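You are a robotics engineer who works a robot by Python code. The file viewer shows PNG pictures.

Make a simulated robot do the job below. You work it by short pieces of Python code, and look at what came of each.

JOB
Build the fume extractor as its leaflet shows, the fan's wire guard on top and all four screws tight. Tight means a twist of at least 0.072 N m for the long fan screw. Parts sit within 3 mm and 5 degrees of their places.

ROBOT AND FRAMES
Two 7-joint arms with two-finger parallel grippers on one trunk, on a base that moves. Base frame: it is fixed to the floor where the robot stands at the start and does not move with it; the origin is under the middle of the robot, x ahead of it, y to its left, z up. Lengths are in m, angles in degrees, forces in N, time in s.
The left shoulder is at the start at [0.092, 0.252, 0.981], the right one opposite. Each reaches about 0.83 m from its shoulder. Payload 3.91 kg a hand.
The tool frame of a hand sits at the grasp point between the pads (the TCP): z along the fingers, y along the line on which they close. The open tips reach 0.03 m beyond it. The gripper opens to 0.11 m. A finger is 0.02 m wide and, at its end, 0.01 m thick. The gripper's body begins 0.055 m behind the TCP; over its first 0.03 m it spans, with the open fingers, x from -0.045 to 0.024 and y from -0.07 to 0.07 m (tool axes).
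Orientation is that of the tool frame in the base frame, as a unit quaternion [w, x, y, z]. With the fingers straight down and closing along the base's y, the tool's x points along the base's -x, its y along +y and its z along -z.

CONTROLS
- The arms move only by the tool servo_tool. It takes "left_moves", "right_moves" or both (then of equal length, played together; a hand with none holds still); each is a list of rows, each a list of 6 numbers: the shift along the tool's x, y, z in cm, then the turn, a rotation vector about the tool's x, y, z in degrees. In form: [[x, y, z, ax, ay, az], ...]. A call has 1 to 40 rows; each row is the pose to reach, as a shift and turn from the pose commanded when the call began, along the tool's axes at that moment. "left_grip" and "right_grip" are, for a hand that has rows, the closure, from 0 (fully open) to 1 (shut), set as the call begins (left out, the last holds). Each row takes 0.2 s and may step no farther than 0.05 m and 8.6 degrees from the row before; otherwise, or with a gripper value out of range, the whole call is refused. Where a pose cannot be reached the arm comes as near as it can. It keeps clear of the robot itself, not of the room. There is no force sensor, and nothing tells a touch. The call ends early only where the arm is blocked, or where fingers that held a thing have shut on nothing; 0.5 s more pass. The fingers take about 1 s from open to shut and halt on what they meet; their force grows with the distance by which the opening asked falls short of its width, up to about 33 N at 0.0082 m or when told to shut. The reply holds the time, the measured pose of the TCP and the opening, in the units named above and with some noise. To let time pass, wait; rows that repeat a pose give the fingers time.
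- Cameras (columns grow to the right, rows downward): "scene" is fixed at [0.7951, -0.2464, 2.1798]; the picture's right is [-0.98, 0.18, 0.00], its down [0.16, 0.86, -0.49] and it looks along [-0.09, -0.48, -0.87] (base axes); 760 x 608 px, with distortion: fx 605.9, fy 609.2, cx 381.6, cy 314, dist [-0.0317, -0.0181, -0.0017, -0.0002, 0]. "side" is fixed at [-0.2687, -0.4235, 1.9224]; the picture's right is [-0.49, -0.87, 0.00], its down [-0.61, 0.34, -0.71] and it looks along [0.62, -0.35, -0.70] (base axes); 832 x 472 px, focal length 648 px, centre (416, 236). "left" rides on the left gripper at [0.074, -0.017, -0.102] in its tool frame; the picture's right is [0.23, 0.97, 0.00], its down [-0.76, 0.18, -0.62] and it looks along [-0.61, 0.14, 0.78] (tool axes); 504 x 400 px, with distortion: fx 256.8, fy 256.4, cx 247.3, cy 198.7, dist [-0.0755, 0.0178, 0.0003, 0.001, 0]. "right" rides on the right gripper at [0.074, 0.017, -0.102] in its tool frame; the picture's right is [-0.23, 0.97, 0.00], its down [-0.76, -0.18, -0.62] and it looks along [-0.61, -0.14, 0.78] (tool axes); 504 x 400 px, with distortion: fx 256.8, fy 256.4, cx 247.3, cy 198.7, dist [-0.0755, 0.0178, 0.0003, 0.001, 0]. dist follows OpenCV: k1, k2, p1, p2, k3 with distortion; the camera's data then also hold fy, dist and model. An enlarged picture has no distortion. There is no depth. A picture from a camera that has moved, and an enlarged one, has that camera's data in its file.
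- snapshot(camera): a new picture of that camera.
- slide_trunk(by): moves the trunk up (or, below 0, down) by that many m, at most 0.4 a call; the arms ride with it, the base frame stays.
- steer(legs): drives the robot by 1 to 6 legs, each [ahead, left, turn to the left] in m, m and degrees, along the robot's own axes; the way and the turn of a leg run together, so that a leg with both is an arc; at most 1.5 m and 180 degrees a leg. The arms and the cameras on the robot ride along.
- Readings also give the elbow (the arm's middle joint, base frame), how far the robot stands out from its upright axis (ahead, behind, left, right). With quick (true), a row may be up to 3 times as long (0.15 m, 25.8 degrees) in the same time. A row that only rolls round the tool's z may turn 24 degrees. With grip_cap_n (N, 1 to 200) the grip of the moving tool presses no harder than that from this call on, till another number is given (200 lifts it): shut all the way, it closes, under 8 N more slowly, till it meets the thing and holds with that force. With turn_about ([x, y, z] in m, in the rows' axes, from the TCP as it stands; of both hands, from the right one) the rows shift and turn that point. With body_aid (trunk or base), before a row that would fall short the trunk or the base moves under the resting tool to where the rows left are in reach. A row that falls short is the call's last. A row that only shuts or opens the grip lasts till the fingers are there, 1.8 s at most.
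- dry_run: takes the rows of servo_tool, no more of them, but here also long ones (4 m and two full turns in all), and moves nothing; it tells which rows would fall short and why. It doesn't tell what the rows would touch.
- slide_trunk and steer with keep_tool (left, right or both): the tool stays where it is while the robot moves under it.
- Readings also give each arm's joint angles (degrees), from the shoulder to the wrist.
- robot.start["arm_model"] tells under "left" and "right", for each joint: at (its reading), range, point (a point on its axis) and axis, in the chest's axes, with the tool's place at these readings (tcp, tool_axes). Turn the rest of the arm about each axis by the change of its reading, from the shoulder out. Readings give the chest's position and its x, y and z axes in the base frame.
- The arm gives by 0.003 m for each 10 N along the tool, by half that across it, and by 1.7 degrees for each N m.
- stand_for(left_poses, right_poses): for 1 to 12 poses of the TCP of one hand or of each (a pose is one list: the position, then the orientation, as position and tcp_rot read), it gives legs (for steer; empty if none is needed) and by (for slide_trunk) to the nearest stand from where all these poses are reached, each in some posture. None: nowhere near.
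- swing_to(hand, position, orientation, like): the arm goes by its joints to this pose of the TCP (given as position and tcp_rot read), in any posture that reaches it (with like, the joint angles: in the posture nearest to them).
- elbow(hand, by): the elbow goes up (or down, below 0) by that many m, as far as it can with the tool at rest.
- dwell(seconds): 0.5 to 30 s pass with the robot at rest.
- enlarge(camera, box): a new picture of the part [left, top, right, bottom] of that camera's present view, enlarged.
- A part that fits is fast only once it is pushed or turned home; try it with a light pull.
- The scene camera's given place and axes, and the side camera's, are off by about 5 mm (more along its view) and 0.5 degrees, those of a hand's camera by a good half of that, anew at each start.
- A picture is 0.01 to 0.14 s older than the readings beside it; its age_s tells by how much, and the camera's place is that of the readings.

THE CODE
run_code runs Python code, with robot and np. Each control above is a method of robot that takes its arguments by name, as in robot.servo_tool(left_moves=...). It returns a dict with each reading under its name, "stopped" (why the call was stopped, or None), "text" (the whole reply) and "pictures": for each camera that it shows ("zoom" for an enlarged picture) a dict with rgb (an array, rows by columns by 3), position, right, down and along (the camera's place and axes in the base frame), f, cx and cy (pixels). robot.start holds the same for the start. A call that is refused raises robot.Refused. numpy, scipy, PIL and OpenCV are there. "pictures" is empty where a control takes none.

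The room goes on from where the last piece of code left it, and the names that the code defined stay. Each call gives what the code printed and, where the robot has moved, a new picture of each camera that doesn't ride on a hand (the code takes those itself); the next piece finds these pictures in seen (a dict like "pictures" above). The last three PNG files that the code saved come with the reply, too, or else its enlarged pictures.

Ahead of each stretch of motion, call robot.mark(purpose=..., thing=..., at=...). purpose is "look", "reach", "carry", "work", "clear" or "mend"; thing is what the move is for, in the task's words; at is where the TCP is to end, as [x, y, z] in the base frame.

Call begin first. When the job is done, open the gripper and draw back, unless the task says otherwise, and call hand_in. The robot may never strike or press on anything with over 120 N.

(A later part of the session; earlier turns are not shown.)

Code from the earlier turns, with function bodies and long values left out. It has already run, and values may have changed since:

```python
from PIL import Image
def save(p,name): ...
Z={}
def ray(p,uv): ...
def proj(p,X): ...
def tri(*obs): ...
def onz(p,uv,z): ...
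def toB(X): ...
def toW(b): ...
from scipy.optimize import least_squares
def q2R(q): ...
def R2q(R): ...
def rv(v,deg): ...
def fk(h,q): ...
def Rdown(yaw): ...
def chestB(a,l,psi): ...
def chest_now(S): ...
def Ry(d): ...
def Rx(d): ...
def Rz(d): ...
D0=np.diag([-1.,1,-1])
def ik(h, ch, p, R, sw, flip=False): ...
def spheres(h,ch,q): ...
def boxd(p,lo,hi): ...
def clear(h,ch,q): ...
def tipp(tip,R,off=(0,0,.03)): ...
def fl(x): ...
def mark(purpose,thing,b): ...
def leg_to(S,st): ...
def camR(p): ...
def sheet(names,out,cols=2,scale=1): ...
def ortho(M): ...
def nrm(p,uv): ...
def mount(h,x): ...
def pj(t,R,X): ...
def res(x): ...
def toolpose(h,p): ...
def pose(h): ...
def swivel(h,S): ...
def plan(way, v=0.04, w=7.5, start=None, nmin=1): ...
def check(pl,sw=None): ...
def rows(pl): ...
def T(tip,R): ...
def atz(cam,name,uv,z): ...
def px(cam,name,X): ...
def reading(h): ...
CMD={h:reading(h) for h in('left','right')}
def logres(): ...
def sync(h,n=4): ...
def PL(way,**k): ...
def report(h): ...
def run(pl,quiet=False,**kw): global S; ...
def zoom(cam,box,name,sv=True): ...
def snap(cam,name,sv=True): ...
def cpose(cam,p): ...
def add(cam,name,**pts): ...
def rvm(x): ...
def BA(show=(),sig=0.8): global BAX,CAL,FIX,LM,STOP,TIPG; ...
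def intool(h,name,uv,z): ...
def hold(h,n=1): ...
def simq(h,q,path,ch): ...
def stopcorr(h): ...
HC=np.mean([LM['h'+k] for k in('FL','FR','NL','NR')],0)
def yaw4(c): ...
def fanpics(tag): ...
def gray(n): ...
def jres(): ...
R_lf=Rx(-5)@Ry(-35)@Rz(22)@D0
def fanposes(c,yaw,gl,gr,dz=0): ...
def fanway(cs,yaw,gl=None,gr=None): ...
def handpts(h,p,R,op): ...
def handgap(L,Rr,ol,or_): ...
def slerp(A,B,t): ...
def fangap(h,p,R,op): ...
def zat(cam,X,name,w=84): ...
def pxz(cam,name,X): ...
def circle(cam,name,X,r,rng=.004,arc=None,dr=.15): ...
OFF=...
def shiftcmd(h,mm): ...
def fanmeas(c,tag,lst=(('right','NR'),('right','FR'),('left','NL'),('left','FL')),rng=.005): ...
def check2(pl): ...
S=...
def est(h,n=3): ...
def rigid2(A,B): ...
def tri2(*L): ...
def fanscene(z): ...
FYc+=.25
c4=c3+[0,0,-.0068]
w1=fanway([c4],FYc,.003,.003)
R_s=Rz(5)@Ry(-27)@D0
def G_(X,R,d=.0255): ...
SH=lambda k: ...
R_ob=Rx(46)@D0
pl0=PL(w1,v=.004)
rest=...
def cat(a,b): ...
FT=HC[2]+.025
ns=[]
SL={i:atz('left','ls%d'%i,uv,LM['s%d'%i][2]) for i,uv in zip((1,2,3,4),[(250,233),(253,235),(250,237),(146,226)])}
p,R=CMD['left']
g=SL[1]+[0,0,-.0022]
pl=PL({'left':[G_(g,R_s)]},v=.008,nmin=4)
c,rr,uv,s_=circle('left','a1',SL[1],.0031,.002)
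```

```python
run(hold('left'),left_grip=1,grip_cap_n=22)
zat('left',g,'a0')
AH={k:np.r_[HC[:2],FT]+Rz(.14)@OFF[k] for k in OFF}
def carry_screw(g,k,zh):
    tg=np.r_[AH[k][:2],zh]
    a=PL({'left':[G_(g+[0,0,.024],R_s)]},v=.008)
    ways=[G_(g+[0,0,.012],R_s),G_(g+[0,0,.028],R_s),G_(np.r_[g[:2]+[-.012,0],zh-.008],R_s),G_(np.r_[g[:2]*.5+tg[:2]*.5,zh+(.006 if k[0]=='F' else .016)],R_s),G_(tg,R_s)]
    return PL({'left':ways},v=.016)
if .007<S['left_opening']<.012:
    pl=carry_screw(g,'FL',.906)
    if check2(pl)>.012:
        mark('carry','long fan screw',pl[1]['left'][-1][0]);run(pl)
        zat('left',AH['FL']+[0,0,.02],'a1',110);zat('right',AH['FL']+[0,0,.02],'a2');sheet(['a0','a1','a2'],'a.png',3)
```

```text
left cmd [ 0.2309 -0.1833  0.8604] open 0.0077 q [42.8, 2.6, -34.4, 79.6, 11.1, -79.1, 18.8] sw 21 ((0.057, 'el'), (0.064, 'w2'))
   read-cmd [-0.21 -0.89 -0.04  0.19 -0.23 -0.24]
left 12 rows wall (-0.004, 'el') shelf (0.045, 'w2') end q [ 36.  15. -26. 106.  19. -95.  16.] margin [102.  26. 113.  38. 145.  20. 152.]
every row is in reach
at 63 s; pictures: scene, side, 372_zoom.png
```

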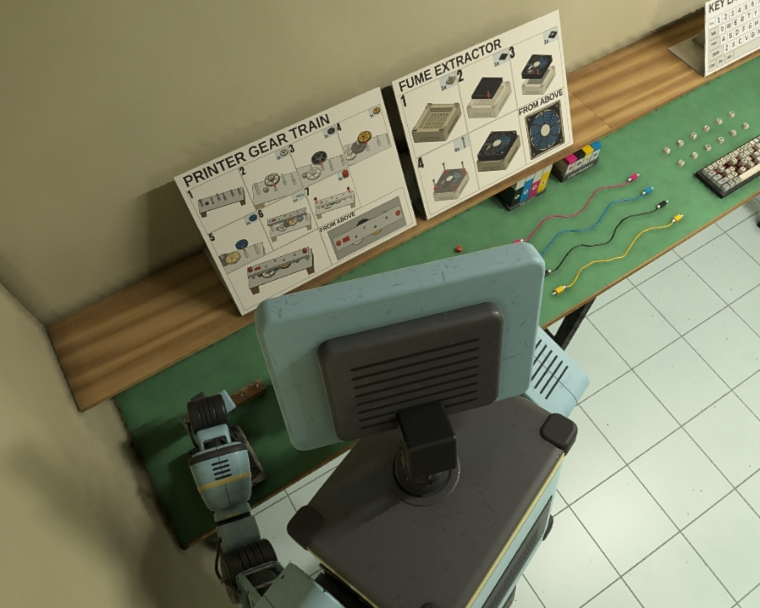

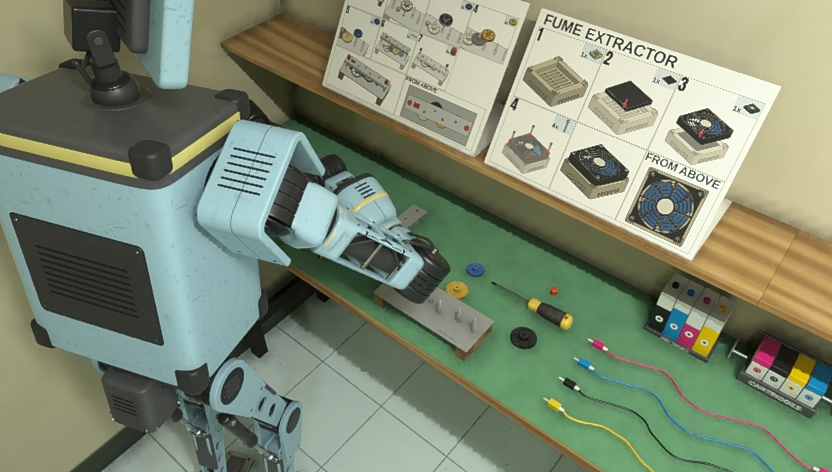

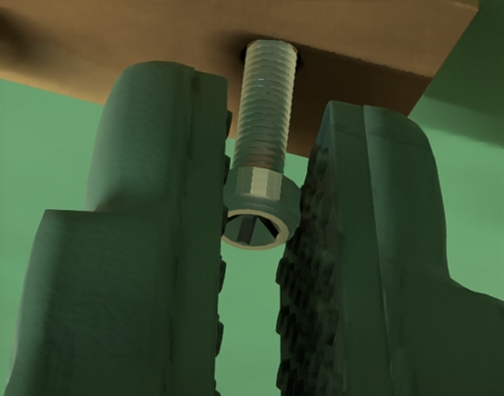

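```python
YH={'FL':32,'NL':40,'FR':5,'NR':5}
RS=lambda y:Rz(y)@Ry(-27)@D0
def carry_screw(g,k,zh,y0=5):
    tg=np.r_[AH[k][:2],zh];y=YH[k]
    ways=[G_(g+[0,0,.012],RS(y0)),G_(g+[0,0,.028],RS(y0)),G_(np.r_[g[:2]+[-.012,0],zh-.008],RS(y0+(y-y0)*.25)),G_(np.r_[g[:2]*.5+tg[:2]*.5,zh+(.004 if k[0]=='F' else .014)],RS(y0+(y-y0)*.7)),G_(tg,RS(y))]
    return PL({'left':ways},v=.016,w=5)
pl=carry_screw(g,'FL',.906)
if check2(pl)>.012:
    mark('carry','long fan screw',pl[1]['left'][-1][0]);run(pl)
    zat('left',AH['FL']+[0,0,.02],'a1',100);zat('right',AH['FL']+[0,0,.02],'a2');sheet(['a1','a2'],'a.png',2,1.5)
```

```text
left 12 rows wall (0.038, 'el') shelf (0.045, 'w2') end q [  36.    8.  -27.  104.    1. -102.   38.] margin [102.  25. 113.  40. 152.  13. 134.]
every row is in reach
left cmd [ 0.148  -0.1159  0.9287] open 0.0077 q [35.4, 7.2, -26.5, 104.1, 0.7, -101.5, 37.3] sw 18 ((0.041, 'el'), (0.085, 'box'))
   read-cmd [-0.18 -0.13 -0.59  0.19 -0.23 -0.31]
at 66 s; pictures: scene, side, a.png
```

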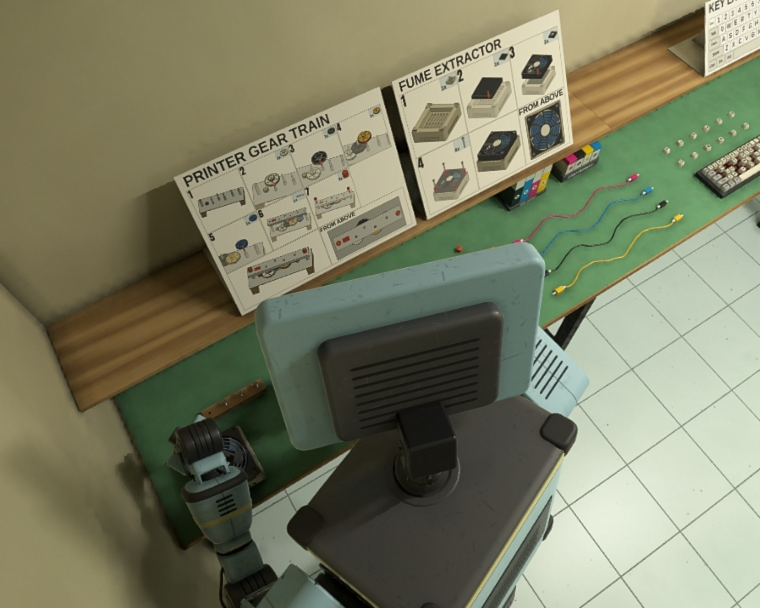

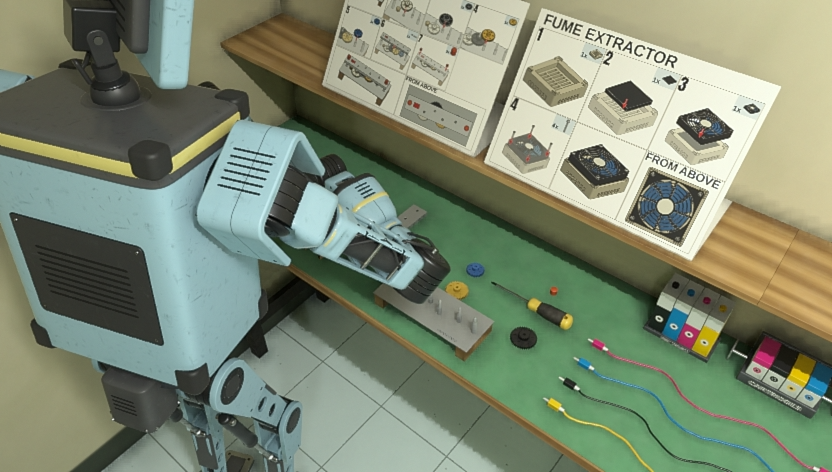

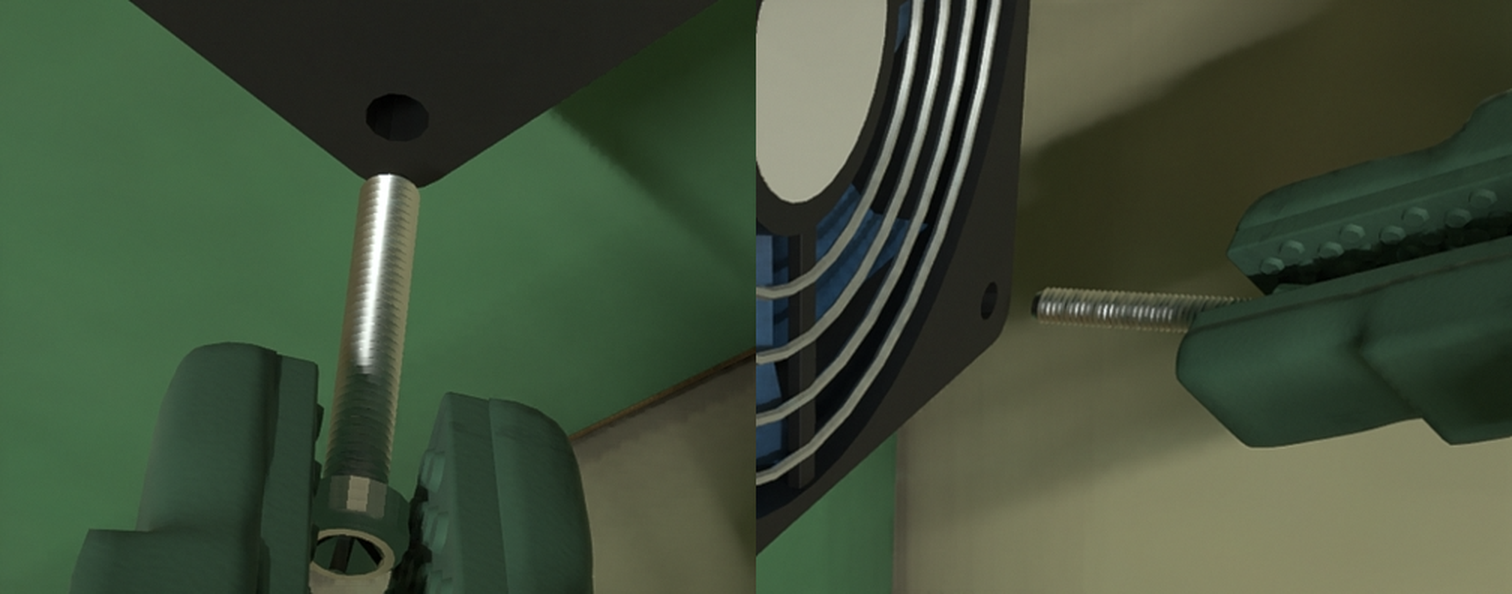

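```python
def fitscrew(k,obs,Lprior=(.034,.003)):
    # obs: {cam:(name,hole_uv,[axis uv...],tip_uv or None,top_uv or None)}
    p,R=CMD['left'];top0=p+R[:,2]*.0255+[0,0,.0028]
    def res(x):
        tip=AH[k]+x[:3]/1e3;top=AH[k]+x[3:6]/1e3;o=[]
        for cam,(n,hu,ax,tu,pu) in obs.items():
            off=np.array(hu)-pxz(cam,n,AH[k]);a=pxz(cam,n,tip)+off;b=pxz(cam,n,top)+off;d=(b-a)/np.linalg.norm(b-a)
            o+=[(np.array(u)-a)@[-d[1],d[0]]/.6 for u in ax]
            if tu is not None:o+=list((a-tu)/1.2)
            if pu is not None:o+=list((b-pu)/1.0)
        o+=list((top-top0)/.0012)+[(np.linalg.norm(top-tip)-Lprior[0])/Lprior[1]]+list((top-tip)[:2]/.001)
        return o
    f=least_squares(res,np.r_[0,0,5,(top0-AH[k])*1e3]);sd=np.sqrt(np.diag(np.linalg.inv(f.jac.T@f.jac)))
    print('tip',f.x[:3],'sd',sd[:3],'top',f.x[3:],'len',np.linalg.norm(f.x[:3]-f.x[3:]),'res',np.round(f.fun,1));return f.x/1e3
A_=lambda *v:np.array(v)/1.5
B_=lambda u,v:np.array([u-756,v])/1.5
x=fitscrew('FL',{'left':('a1',A_(397.5,117),[A_(389.5,200),A_(361,440)],A_(390.5,188),A_(353,553)),'right':('a2',B_(989,300.5),[B_(1060,307.5),B_(1180,312.5)],B_(1037,306.5),None)})
```

```text
tip [0.771  0.846  6.7774] sd [0.176  0.1845 0.2309] top [-0.023   0.8011 43.1674] len 36.39863600510048 res [-0.6  1.7 -0.1 -0.1 -1.9 -0.2  0.2 -0.2  0.1 -0.1 -0.   0.7 -0.3  0.8 -0.8 -0. ]
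at 66 s; pictures: none, as the robot has not moved
```

```python
def rel(h,d,**k):return PL({h:[(CMD[h][0]+np.array(x,float)/1e3,CMD[h][1]) for x in (d if np.ndim(d)==2 else [d])]},**k)
def crop2(specs,out,w=126,sc_=6):
    ims=[]
    for cam,n,X in specs:
        u,v=pxz(cam,n,X);u0,v0=int(u-w/2),int(v-w/2);Z[n]['crop']=(u0,v0,sc_,len(ims)*w*sc_)
        im=Image.fromarray(np.asarray(Z[n]['rgb']).astype(np.uint8)).crop((u0,v0,u0+w,v0+w)).resize((w*sc_,w*sc_),Image.BICUBIC)
        ims.append(np.asarray(im).astype(float))
    Image.fromarray((255*(np.hstack(ims)/255)**.7).astype(np.uint8)).save(out)
def U_(n,u,v):
    u0,v0,s,o=Z[n]['crop'];return np.array([u0+(u-o+.5)/s-.5,v0+(v+.5)/s-.5])
def look(k,dz=.004,w=126,sc_=6):
    X=AH[k]+[0,0,dz];zat('left',X,'a1');zat('right',X,'a2');crop2([('left','a1',X),('right','a2',X)],'a.png',w,sc_)
mark('carry','long fan screw',CMD['left'][0]-[0,0,.031])
run(rel('left',[-.77,-.85,-6.0],v=.003));look('FL')
```

```text
left cmd [ 0.1472 -0.1168  0.9227] open 0.0077 q [34.9, 7.2, -26.7, 104.0, 0.6, -100.9, 37.4] sw 18 ((0.042, 'el'), (0.088, 'box'))
   read-cmd [-0.17  0.56  0.93  0.1  -0.16 -0.32]
at 67 s; pictures: scene, side, a.png
```

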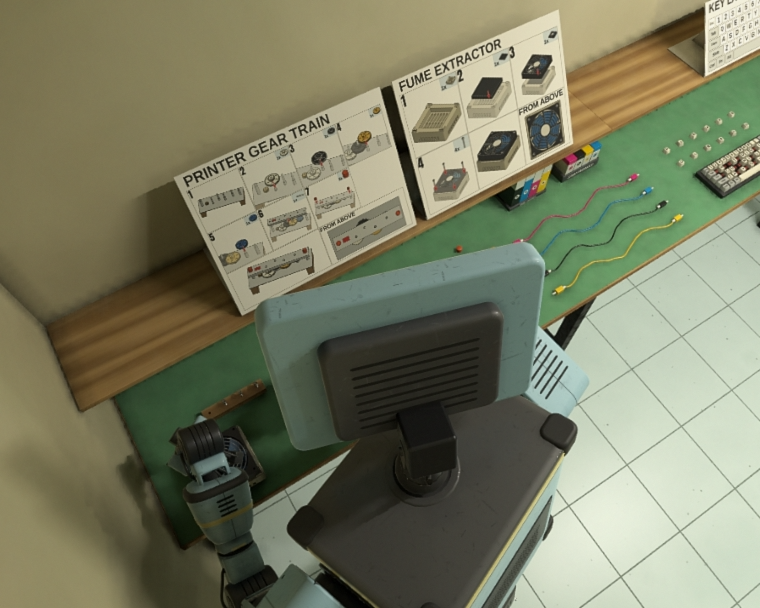

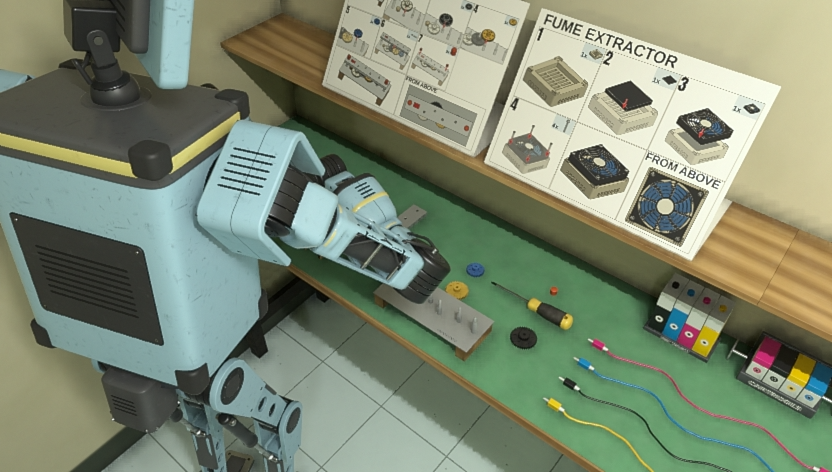

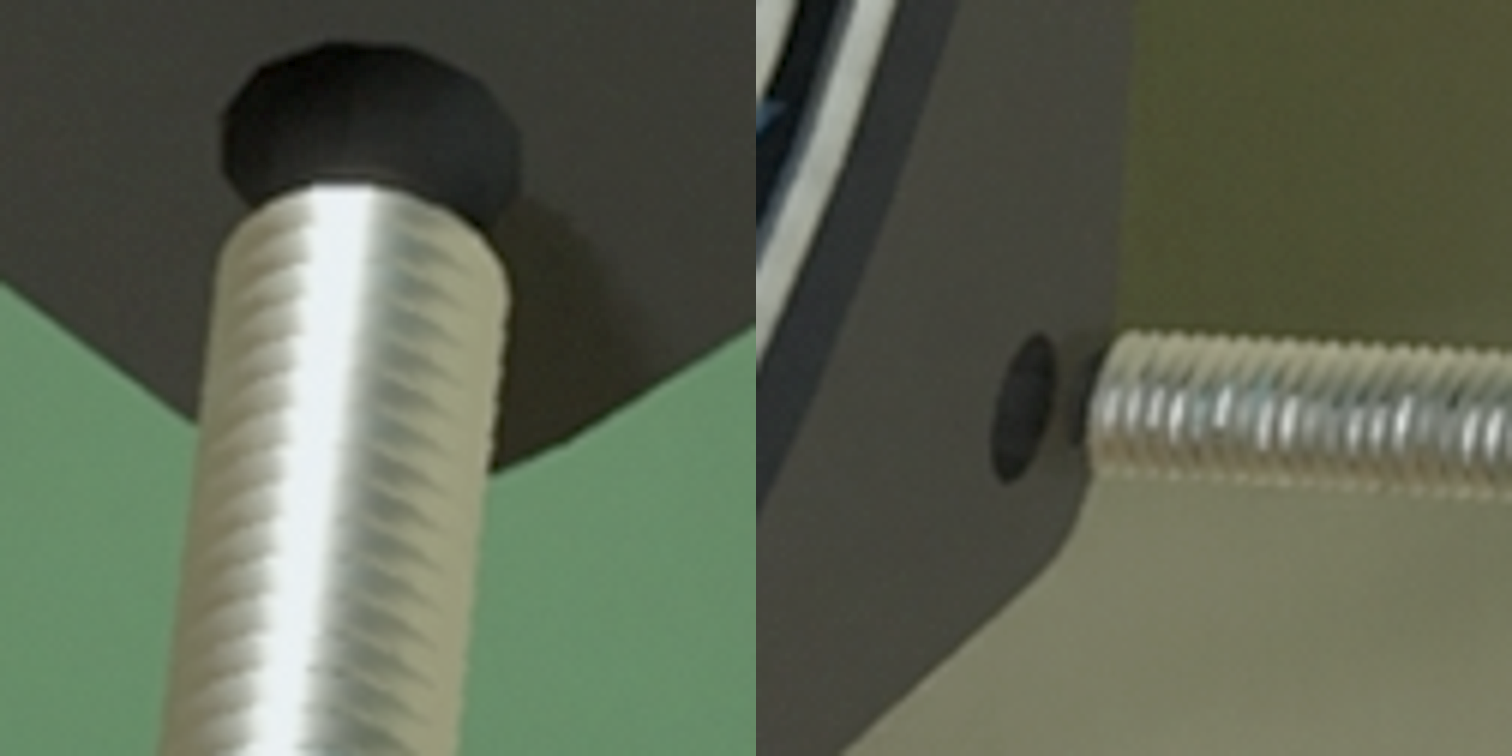

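```python
def fs2(k,L,R_,**kw):
    return fitscrew(k,{c:(n,U_(n,*v[0]),[U_(n,*v[1]),U_(n,*v[2])],None if v[3] is None else U_(n,*v[3]),None) for c,n,v in(('left','a1',L),('right','a2',R_))},(.036,.001))
x=fs2('FL',[(371,145),(359,320),(311,740),(369,237)],[(1023,408),(1140,403),(1500,423.5),(1088,400)])
d=-x[:2]*1e3
run(rel('left',[[d[0],d[1],-1],[d[0],d[1],-4],[d[0]+.1,d[1],-12]],v=.002));look('FL',.012,252,3)
```

```text
tip [-0.5214 -0.2028  2.5299] sd [0.1649 0.1636 0.2151] top [-0.8265 -0.1312 38.1004] len 35.57188979887488 res [ 0.2 -0.2  0.1 -0.2 -0.2  0.1  0.1  0.1 -0.   0.6  0.5 -0.4 -0.3  0.1]
left cmd [ 0.1479 -0.1166  0.9107] open 0.0077 q [34.1, 7.2, -27.0, 102.5, 0.1, -98.8, 37.7] sw 18 ((0.043, 'el'), (0.097, 'box'))
   read-cmd [ 0.44 -0.82  0.01  0.1  -0.16 -0.32]
at 69 s; pictures: scene, side, a.png
```

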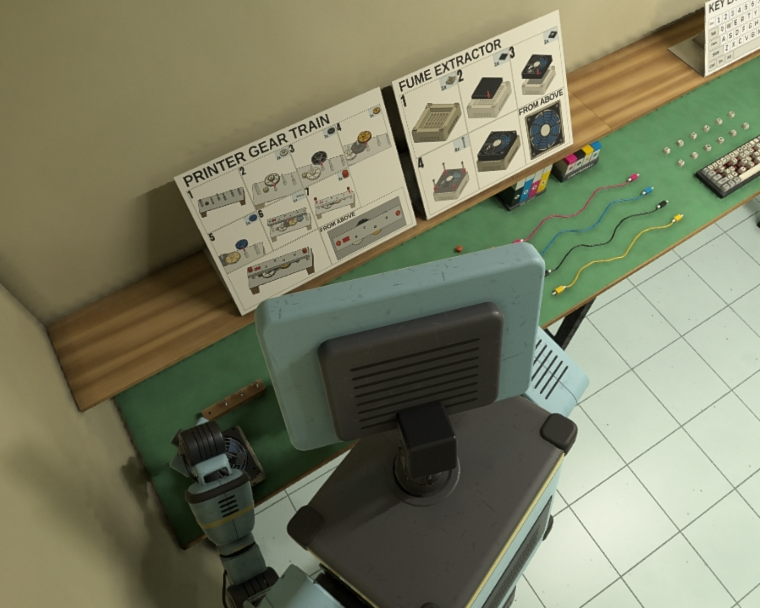

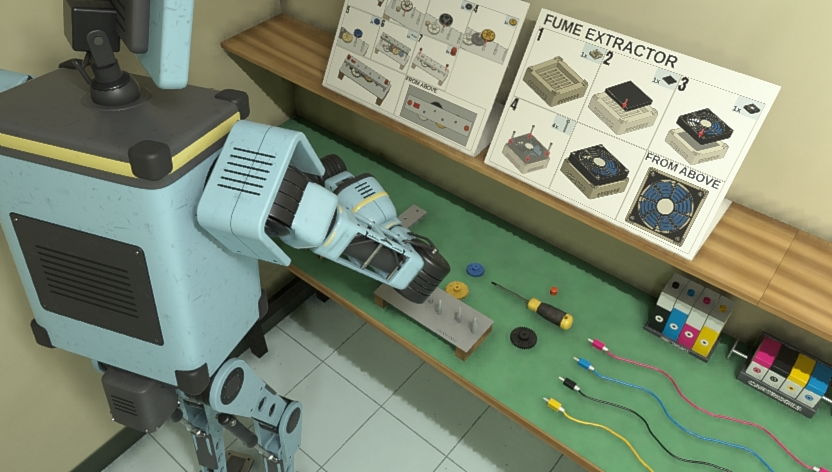

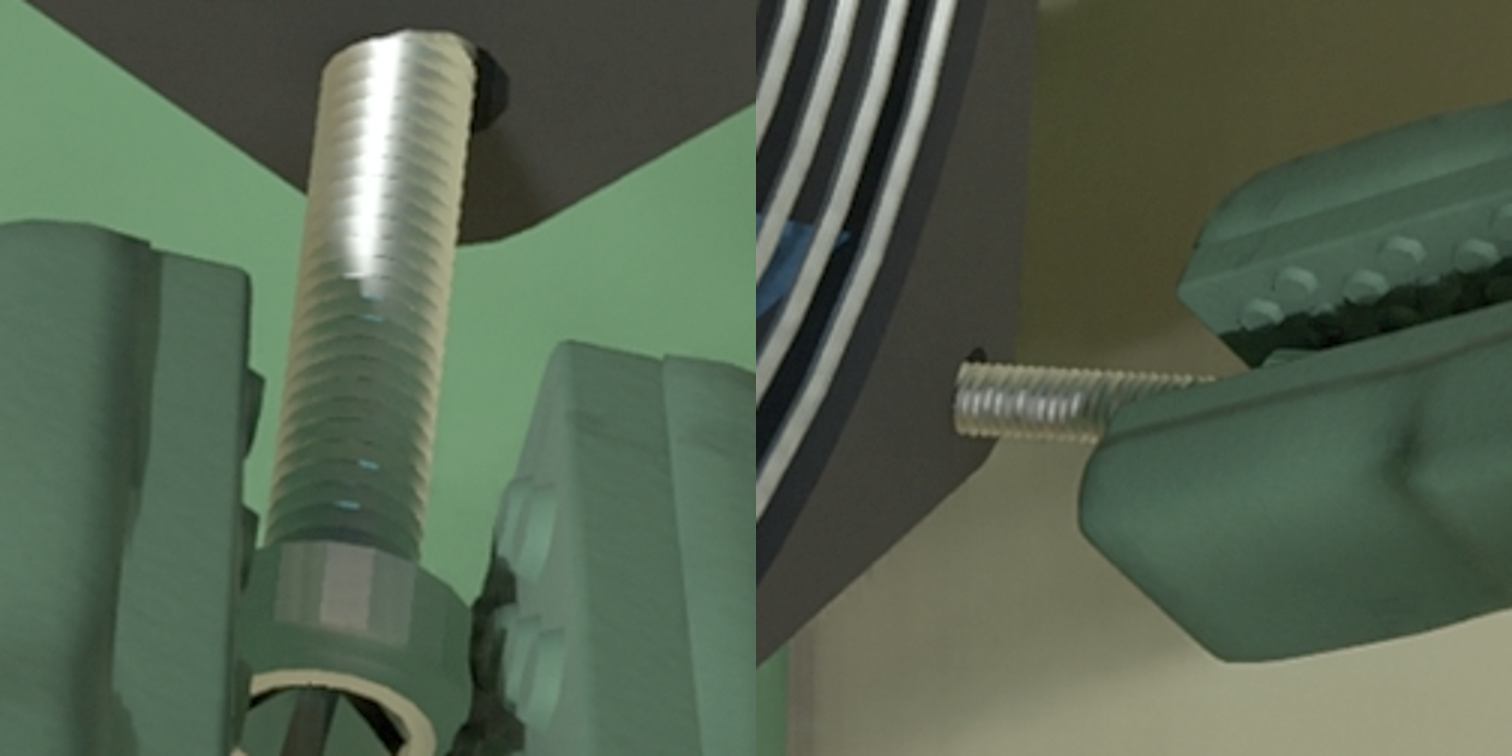

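```python
ty=CMD['left'][1][:,1]
run(rel('left',[ty*1.0+[0,0,-2],ty*1.1+[0,0,-11.5]],v=.003));look('FL',.008,252,3);import shutil;shutil.copy('a.png','b.png')
```

```text
left cmd [ 0.1473 -0.1157  0.8992] open 0.0077 q [33.1, 7.6, -26.9, 101.8, 0.0, -97.0, 37.8] sw 18 ((0.043, 'el'), (0.107, 'box'))
   read-cmd [-0.52  0.86  0.58  0.1  -0.16 -0.32]
at 70 s; pictures: scene, side, a.png, b.png
```

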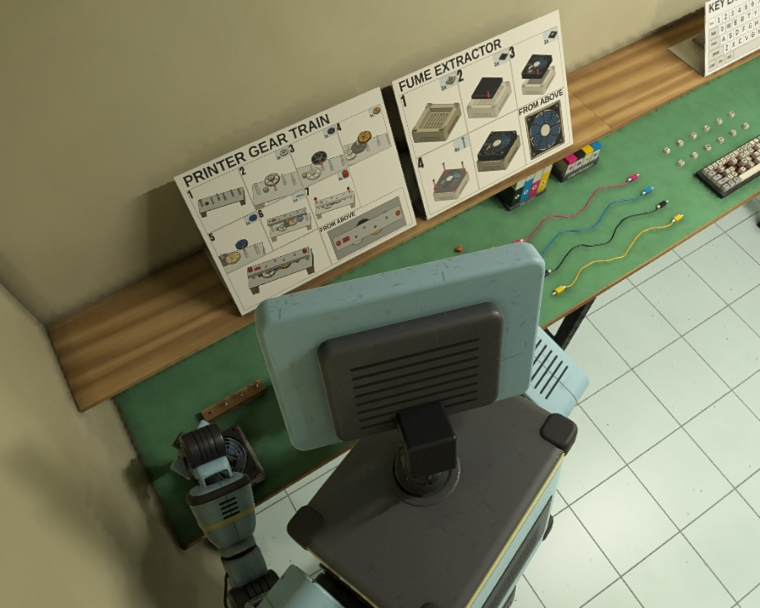

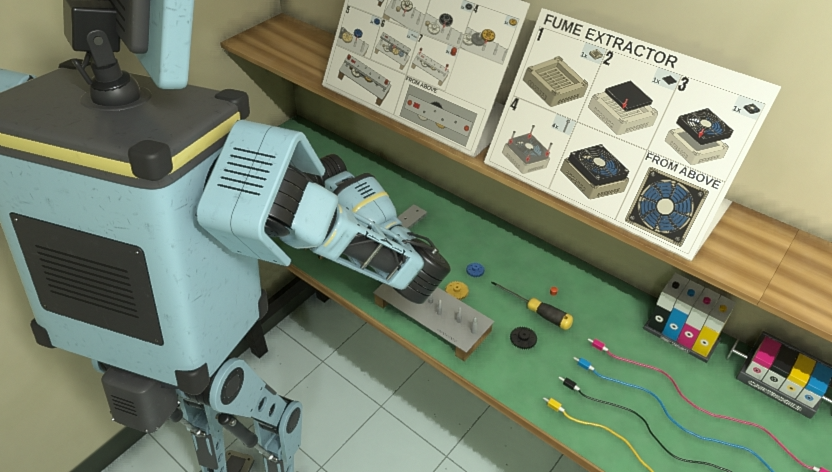

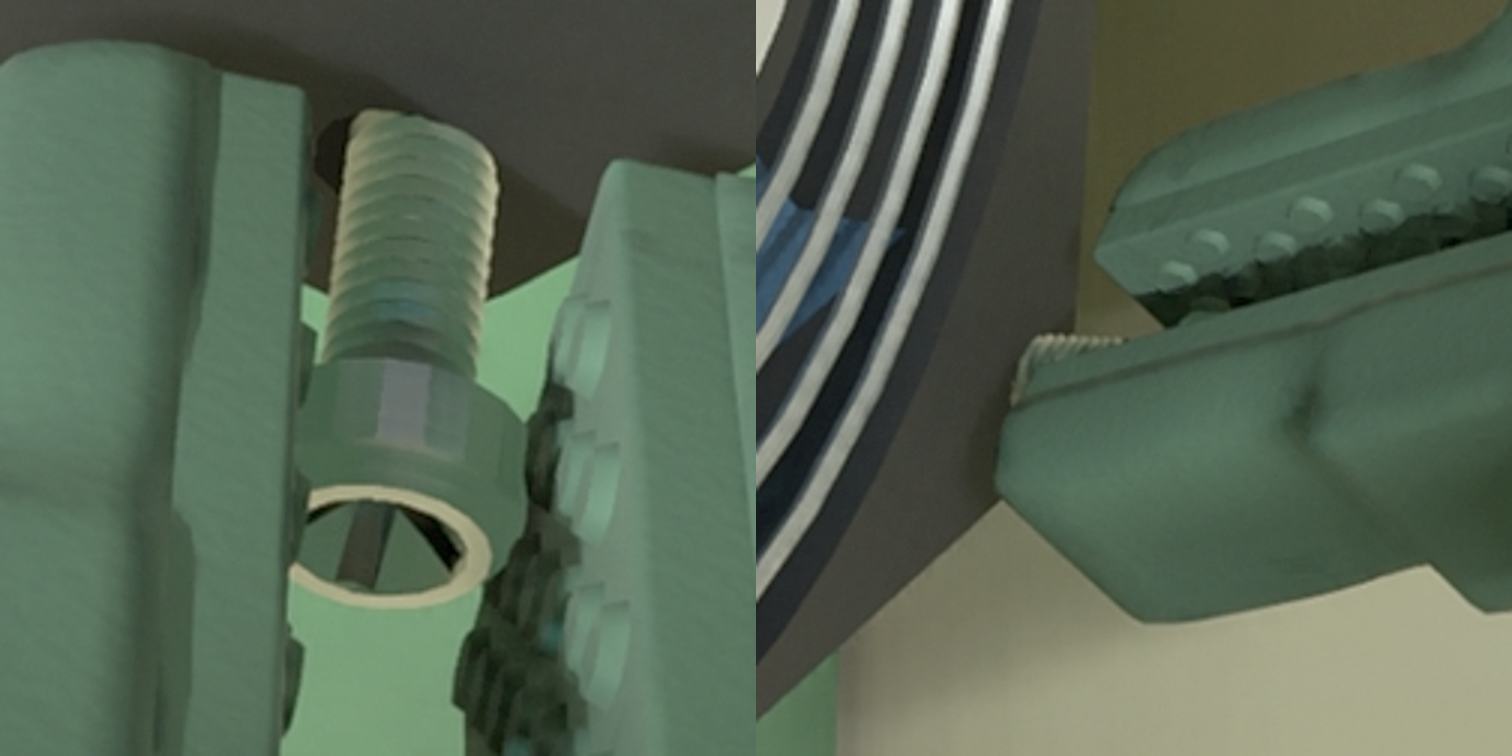

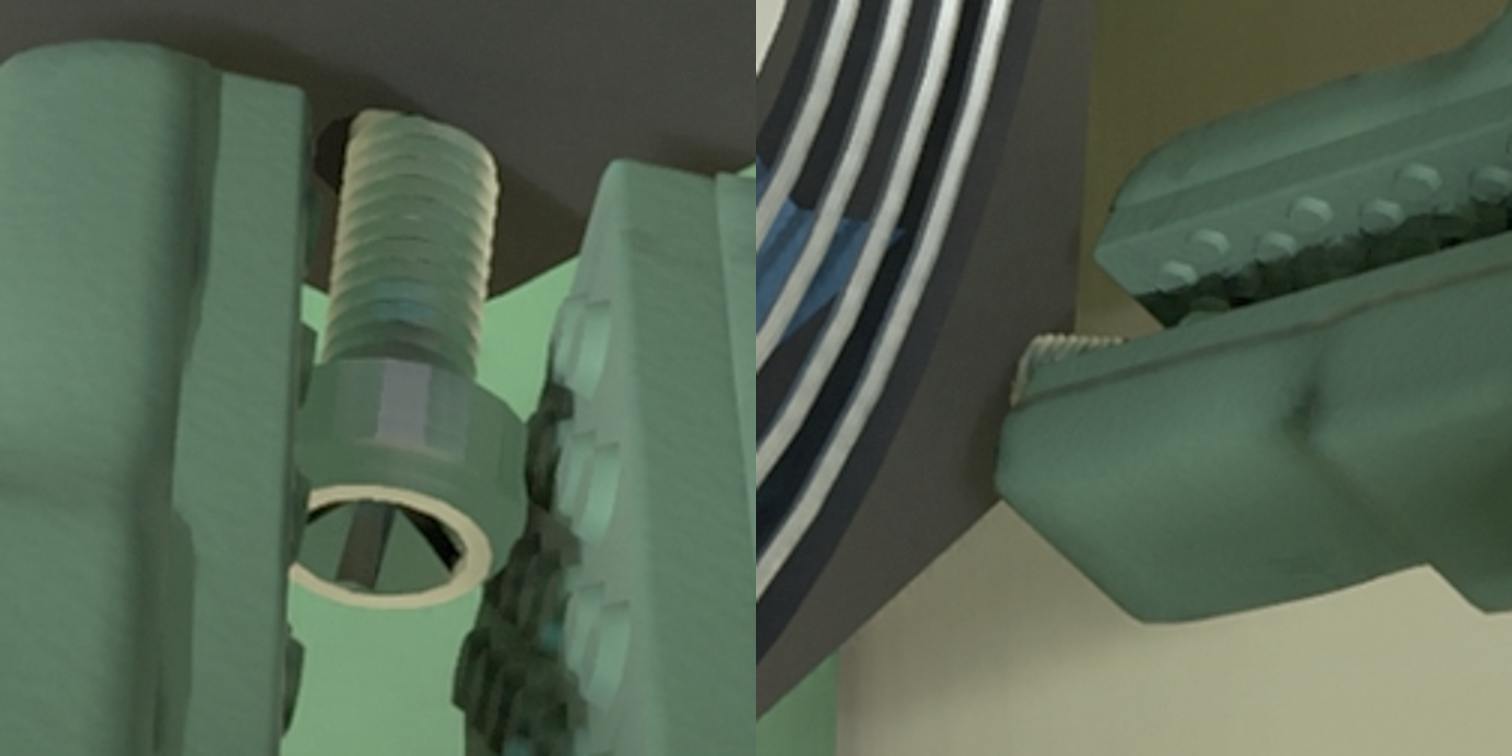

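```python
run(rel('left',[-ty*.8+[0,0,-2]],v=.003));look('FL',.008,252,3);shutil.copy('a.png','b.png')
mark('clear','long fan screw',CMD['left'][0]);run(hold('left'),left_grip=1-.024/.11);look('FL',.008,252,3)
```

```text
left cmd [ 0.1477 -0.1163  0.8972] open 0.0077 q [33.0, 7.5, -27.1, 101.5, -0.1, -96.6, 37.9] sw 18 ((0.044, 'el'), (0.108, 'box'))
   read-cmd [-1.19 -0.32 -0.9   0.1  -0.16 -0.32]
left cmd [ 0.1477 -0.1163  0.8972] open 0.0239 q [33.0, 7.4, -27.1, 101.5, -0.2, -96.6, 37.9] sw 18 ((0.044, 'el'), (0.108, 'box'))
   read-cmd [-1.18 -0.32 -0.73  0.19 -0.23 -0.31]
at 72 s; pictures: scene, side, b.png, a.png
```

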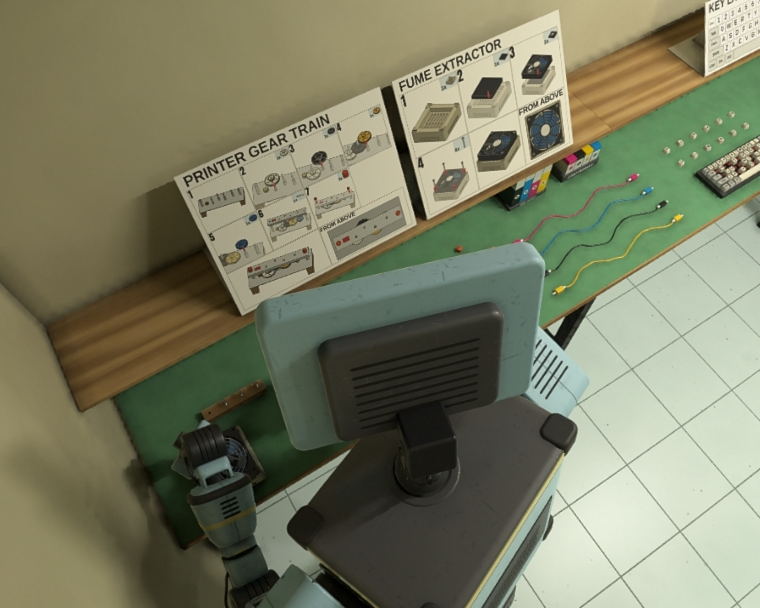

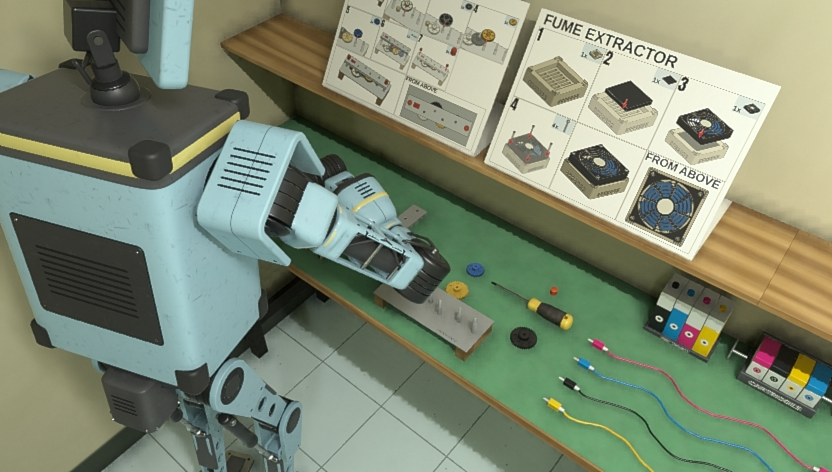

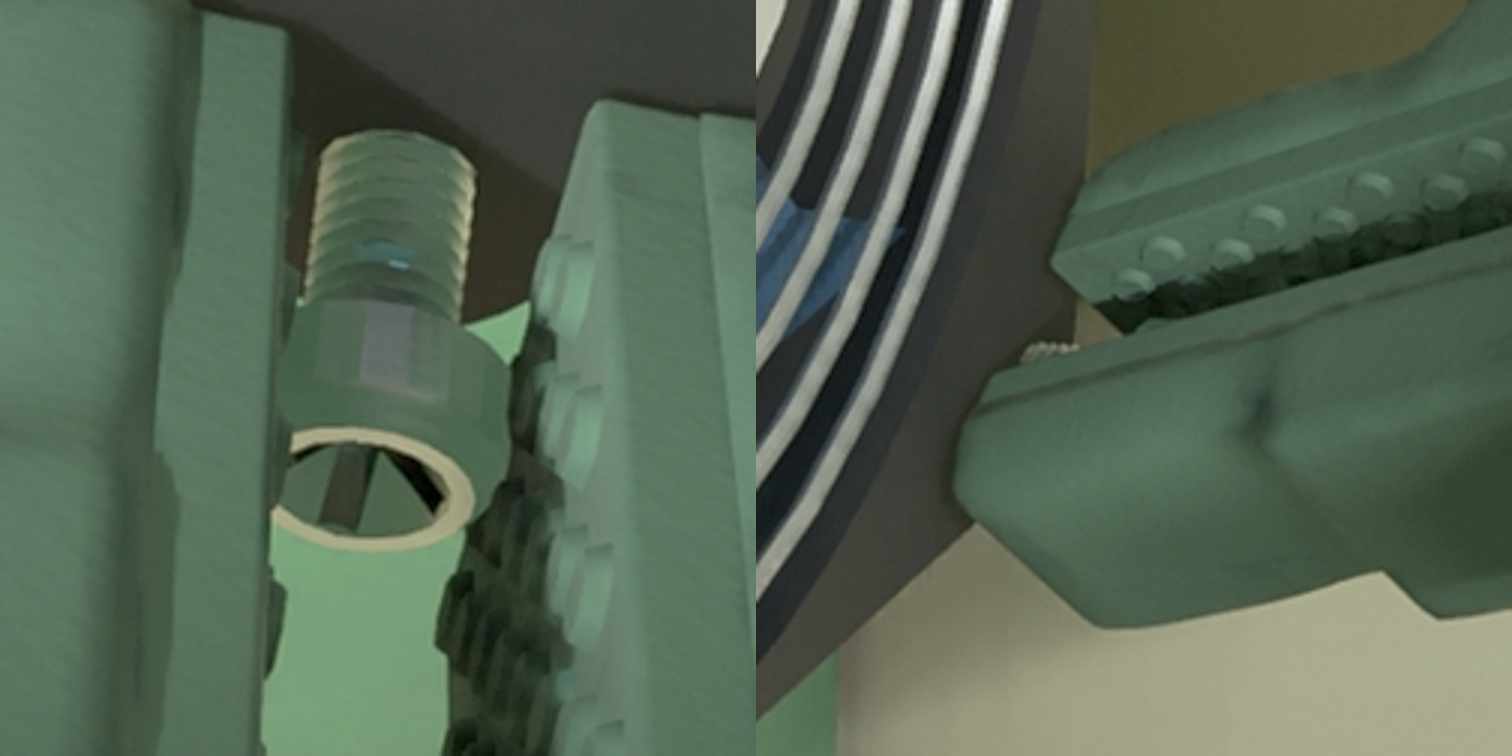

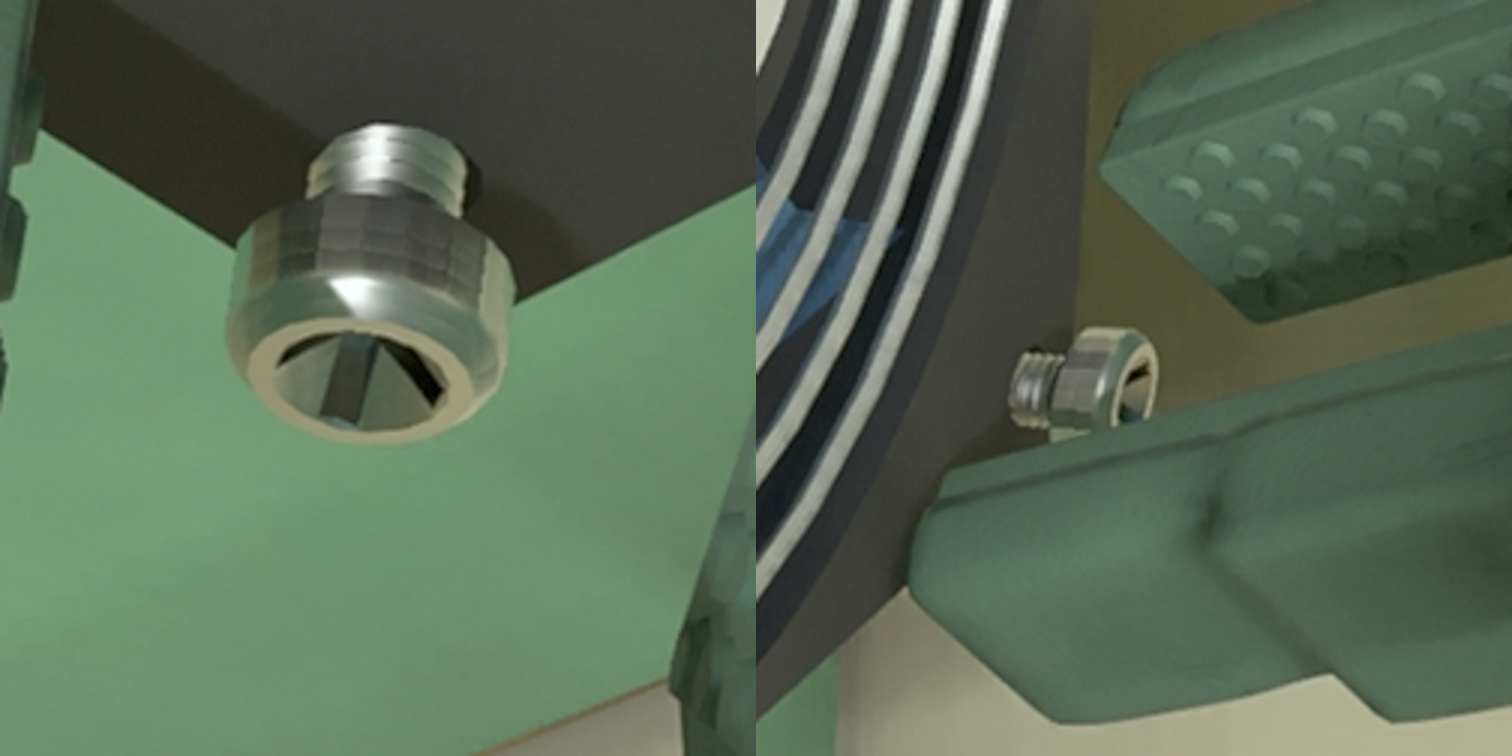

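```python
def goto_screw(i,y0=5):
    g=SL[i]+[0,0,-.0019];p,R=CMD['left'];h0=p+R[:,2]*.0255
    ways=[(p+[0,0,.018],R),G_(np.r_[h0[:2]*.4+g[:2]*.6,h0[2]+.018],slerp(R,RS(y0),.7)),G_(g+[-.002,0,.02],RS(y0)),G_(g,RS(y0))]
    pl=PL({'left':ways},v=.022,w=6)
    gap=min(handgap(a,CMD['right'],.024,.028) for a in pl[1]['left'])
    low=min(min(boxd(x,np.r_[HC[:2]-.061,.8],np.r_[HC[:2]+.061,FT+.008]) for x in np.vstack(list(handpts('left',*a,.024).values()))) for a in pl[1]['left'][2:]);print('hand gap',gap,'fan gap',low)
    if check2(pl)>.012 and gap[0]>.015 and low>.003:
        mark('reach','long fan screw',pl[1]['left'][-1][0]);run(pl);zat('left',g,'a1');save(Z['a1'],'a.png');print(pxz('left','a1',SL[i]))
    return g
g=goto_screw(2)
```

```text
hand gap (np.float64(0.052), 'cam', 'f+') fan gap 0.01064034765212385
left 10 rows wall (0.043, 'el') shelf (0.051, 'w2') end q [ 42.  -1. -37.  79.   8. -80.  22.] margin [100.  22. 110.  41. 156.  16. 134.]
every row is in reach
left cmd [ 0.231  -0.2252  0.8607] open 0.0239 q [42.6, -1.1, -37.1, 79.0, 8.0, -80.1, 22.2] sw 20 ((0.079, 'el'), (0.062, 'w2'))
   read-cmd [-0.45 -0.34  0.73  0.37  0.14 -0.36]
[252.7782 217.7434]
at 74 s; pictures: scene, side, a.png
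```

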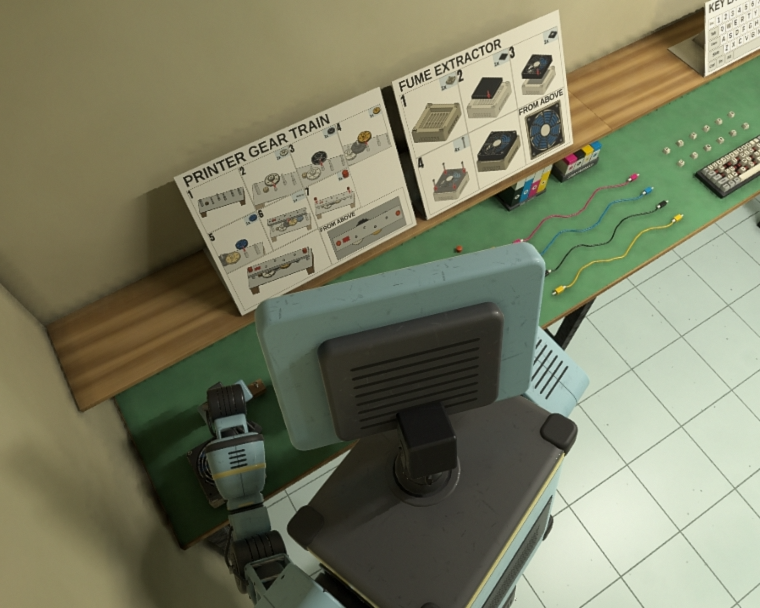

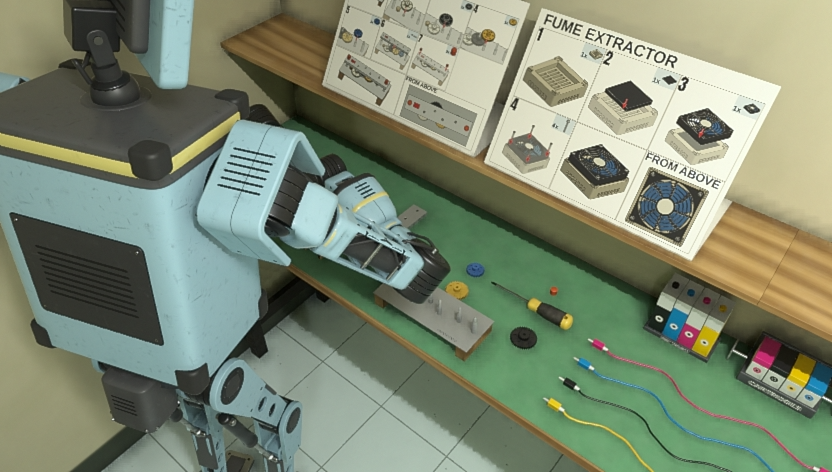

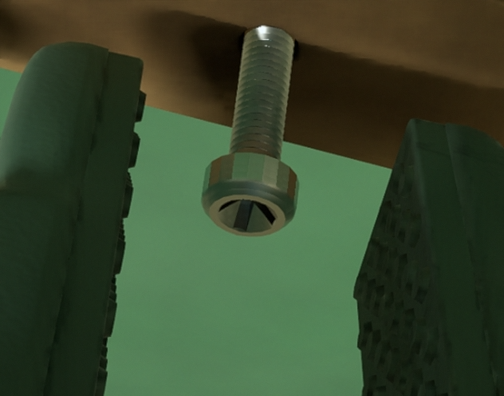

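```python
def take(g,k,zh=.9038):
    run(hold('left'),left_grip=1,grip_cap_n=22)
    if not .006<S['left_opening']<.012:return
    pl=carry_screw(g,k,zh);gap=min(handgap(a,CMD['right'],.008,.028) for a in pl[1]['left']);print(gap)
    if check2(pl)>.012 and gap[0]>.015:
        mark('carry','long fan screw',pl[1]['left'][-1][0]-[0,0,.026]);run(pl);look(k,.005,151,5)
take(g,'NL')
```

```text
left cmd [ 0.231  -0.2252  0.8607] open 0.0078 q [42.7, -1.0, -37.1, 78.8, 8.0, -80.0, 22.1] sw 20 ((0.078, 'el'), (0.062, 'w2'))
   read-cmd [ 1.09  0.59  0.01  0.4   0.06 -0.19]
(np.float64(0.045), 'cam', 'f+')
left 19 rows wall (0.041, 'el') shelf (0.044, 'w2') end q [  22.   12.  -26.  125.   -4. -110.   44.] margin [ 88.  20. 110.  19. 155.   4. 128.]
every row is in reach
left cmd [ 0.044  -0.1175  0.9265] open 0.0078 q [21.6, 11.8, -25.7, 124.5, -4.5, -109.8, 43.8] sw 17 ((0.041, 'el'), (0.173, 'box'))
   read-cmd [ 0.26  1.59 -0.39  0.33 -0.33 -0.55]
at 79 s; pictures: scene, side, a.png
```

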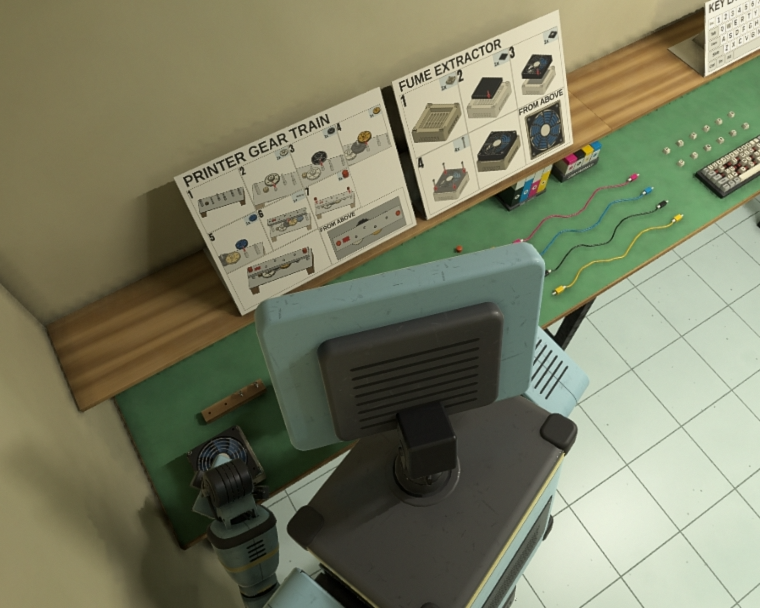

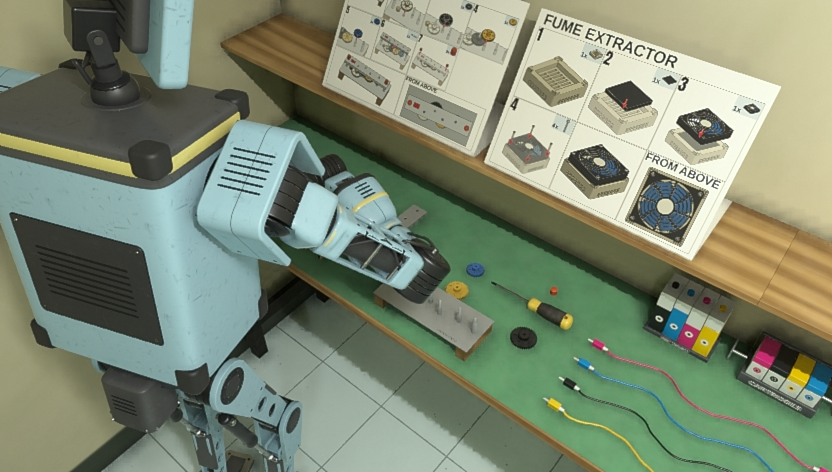

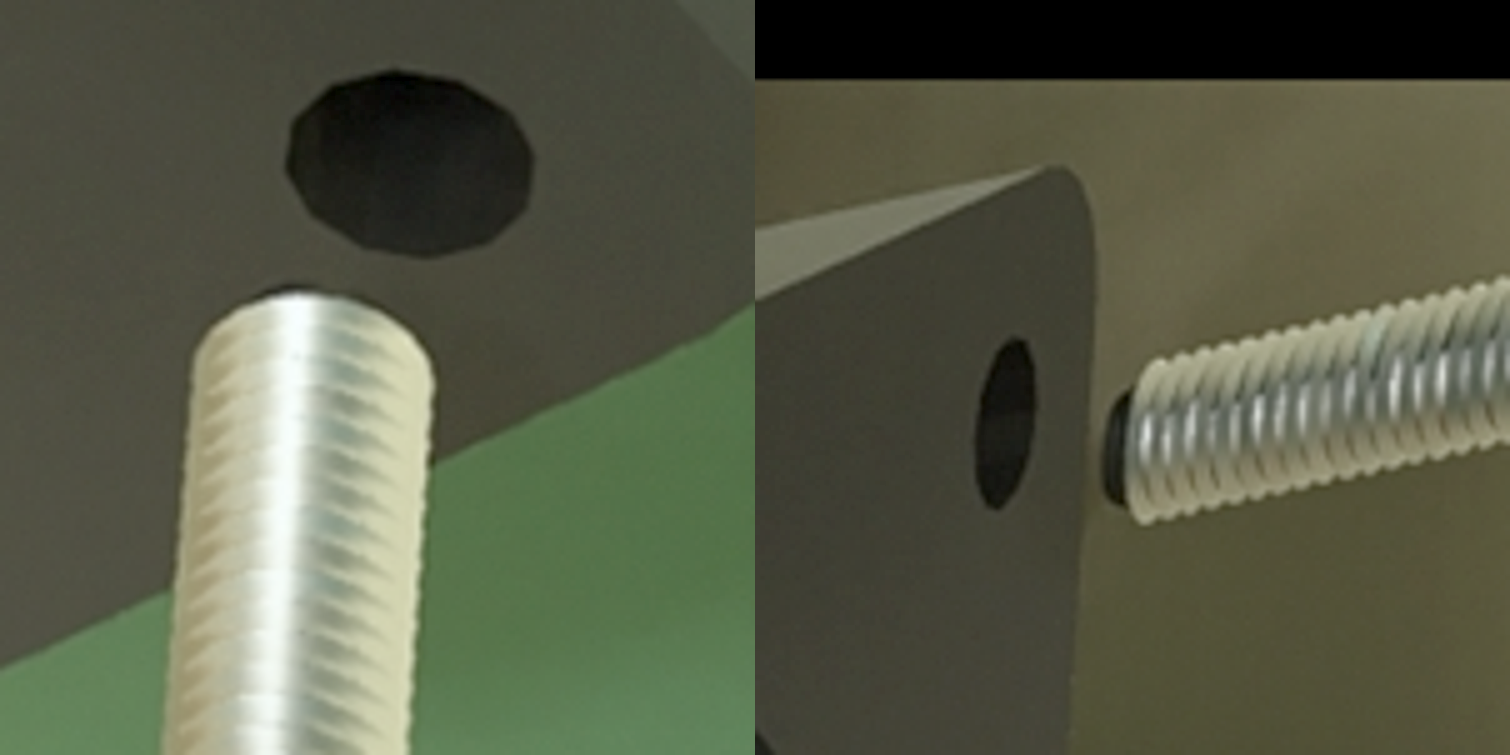

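```python
x=fs2('NL',[(410,163),(312,400),(286.5,740),(316,345)],[(1005,424),(1155,441),(1490,363),(1122,448)])
d=-x[:3]*1e3
run(rel('left',[[d[0],d[1],d[2]+1.5],[d[0],d[1],d[2]-4]],v=.002));look('NL',.005,151,5)
```

```text
tip [ 1.4274 -0.6256  4.8743] sd [0.0904 0.1309 0.1631] top [ 0.1381  0.1322 40.9906] len 36.14721758595015 res [ 0.3 -0.3  0.2 -0.3 -0.1 -0.1  0.5  0.1  0.1  0.1 -0.2  0.1 -1.3  0.8]
left cmd [ 0.0425 -0.1169  0.9176] open 0.0078 q [20.3, 12.2, -25.7, 124.1, -4.7, -108.1, 44.0] sw 17 ((0.041, 'el'), (0.179, 'box'))
   read-cmd [-0.48  0.22 -0.61  0.38 -0.26 -0.42]
at 81 s; pictures: scene, side, a.png
```

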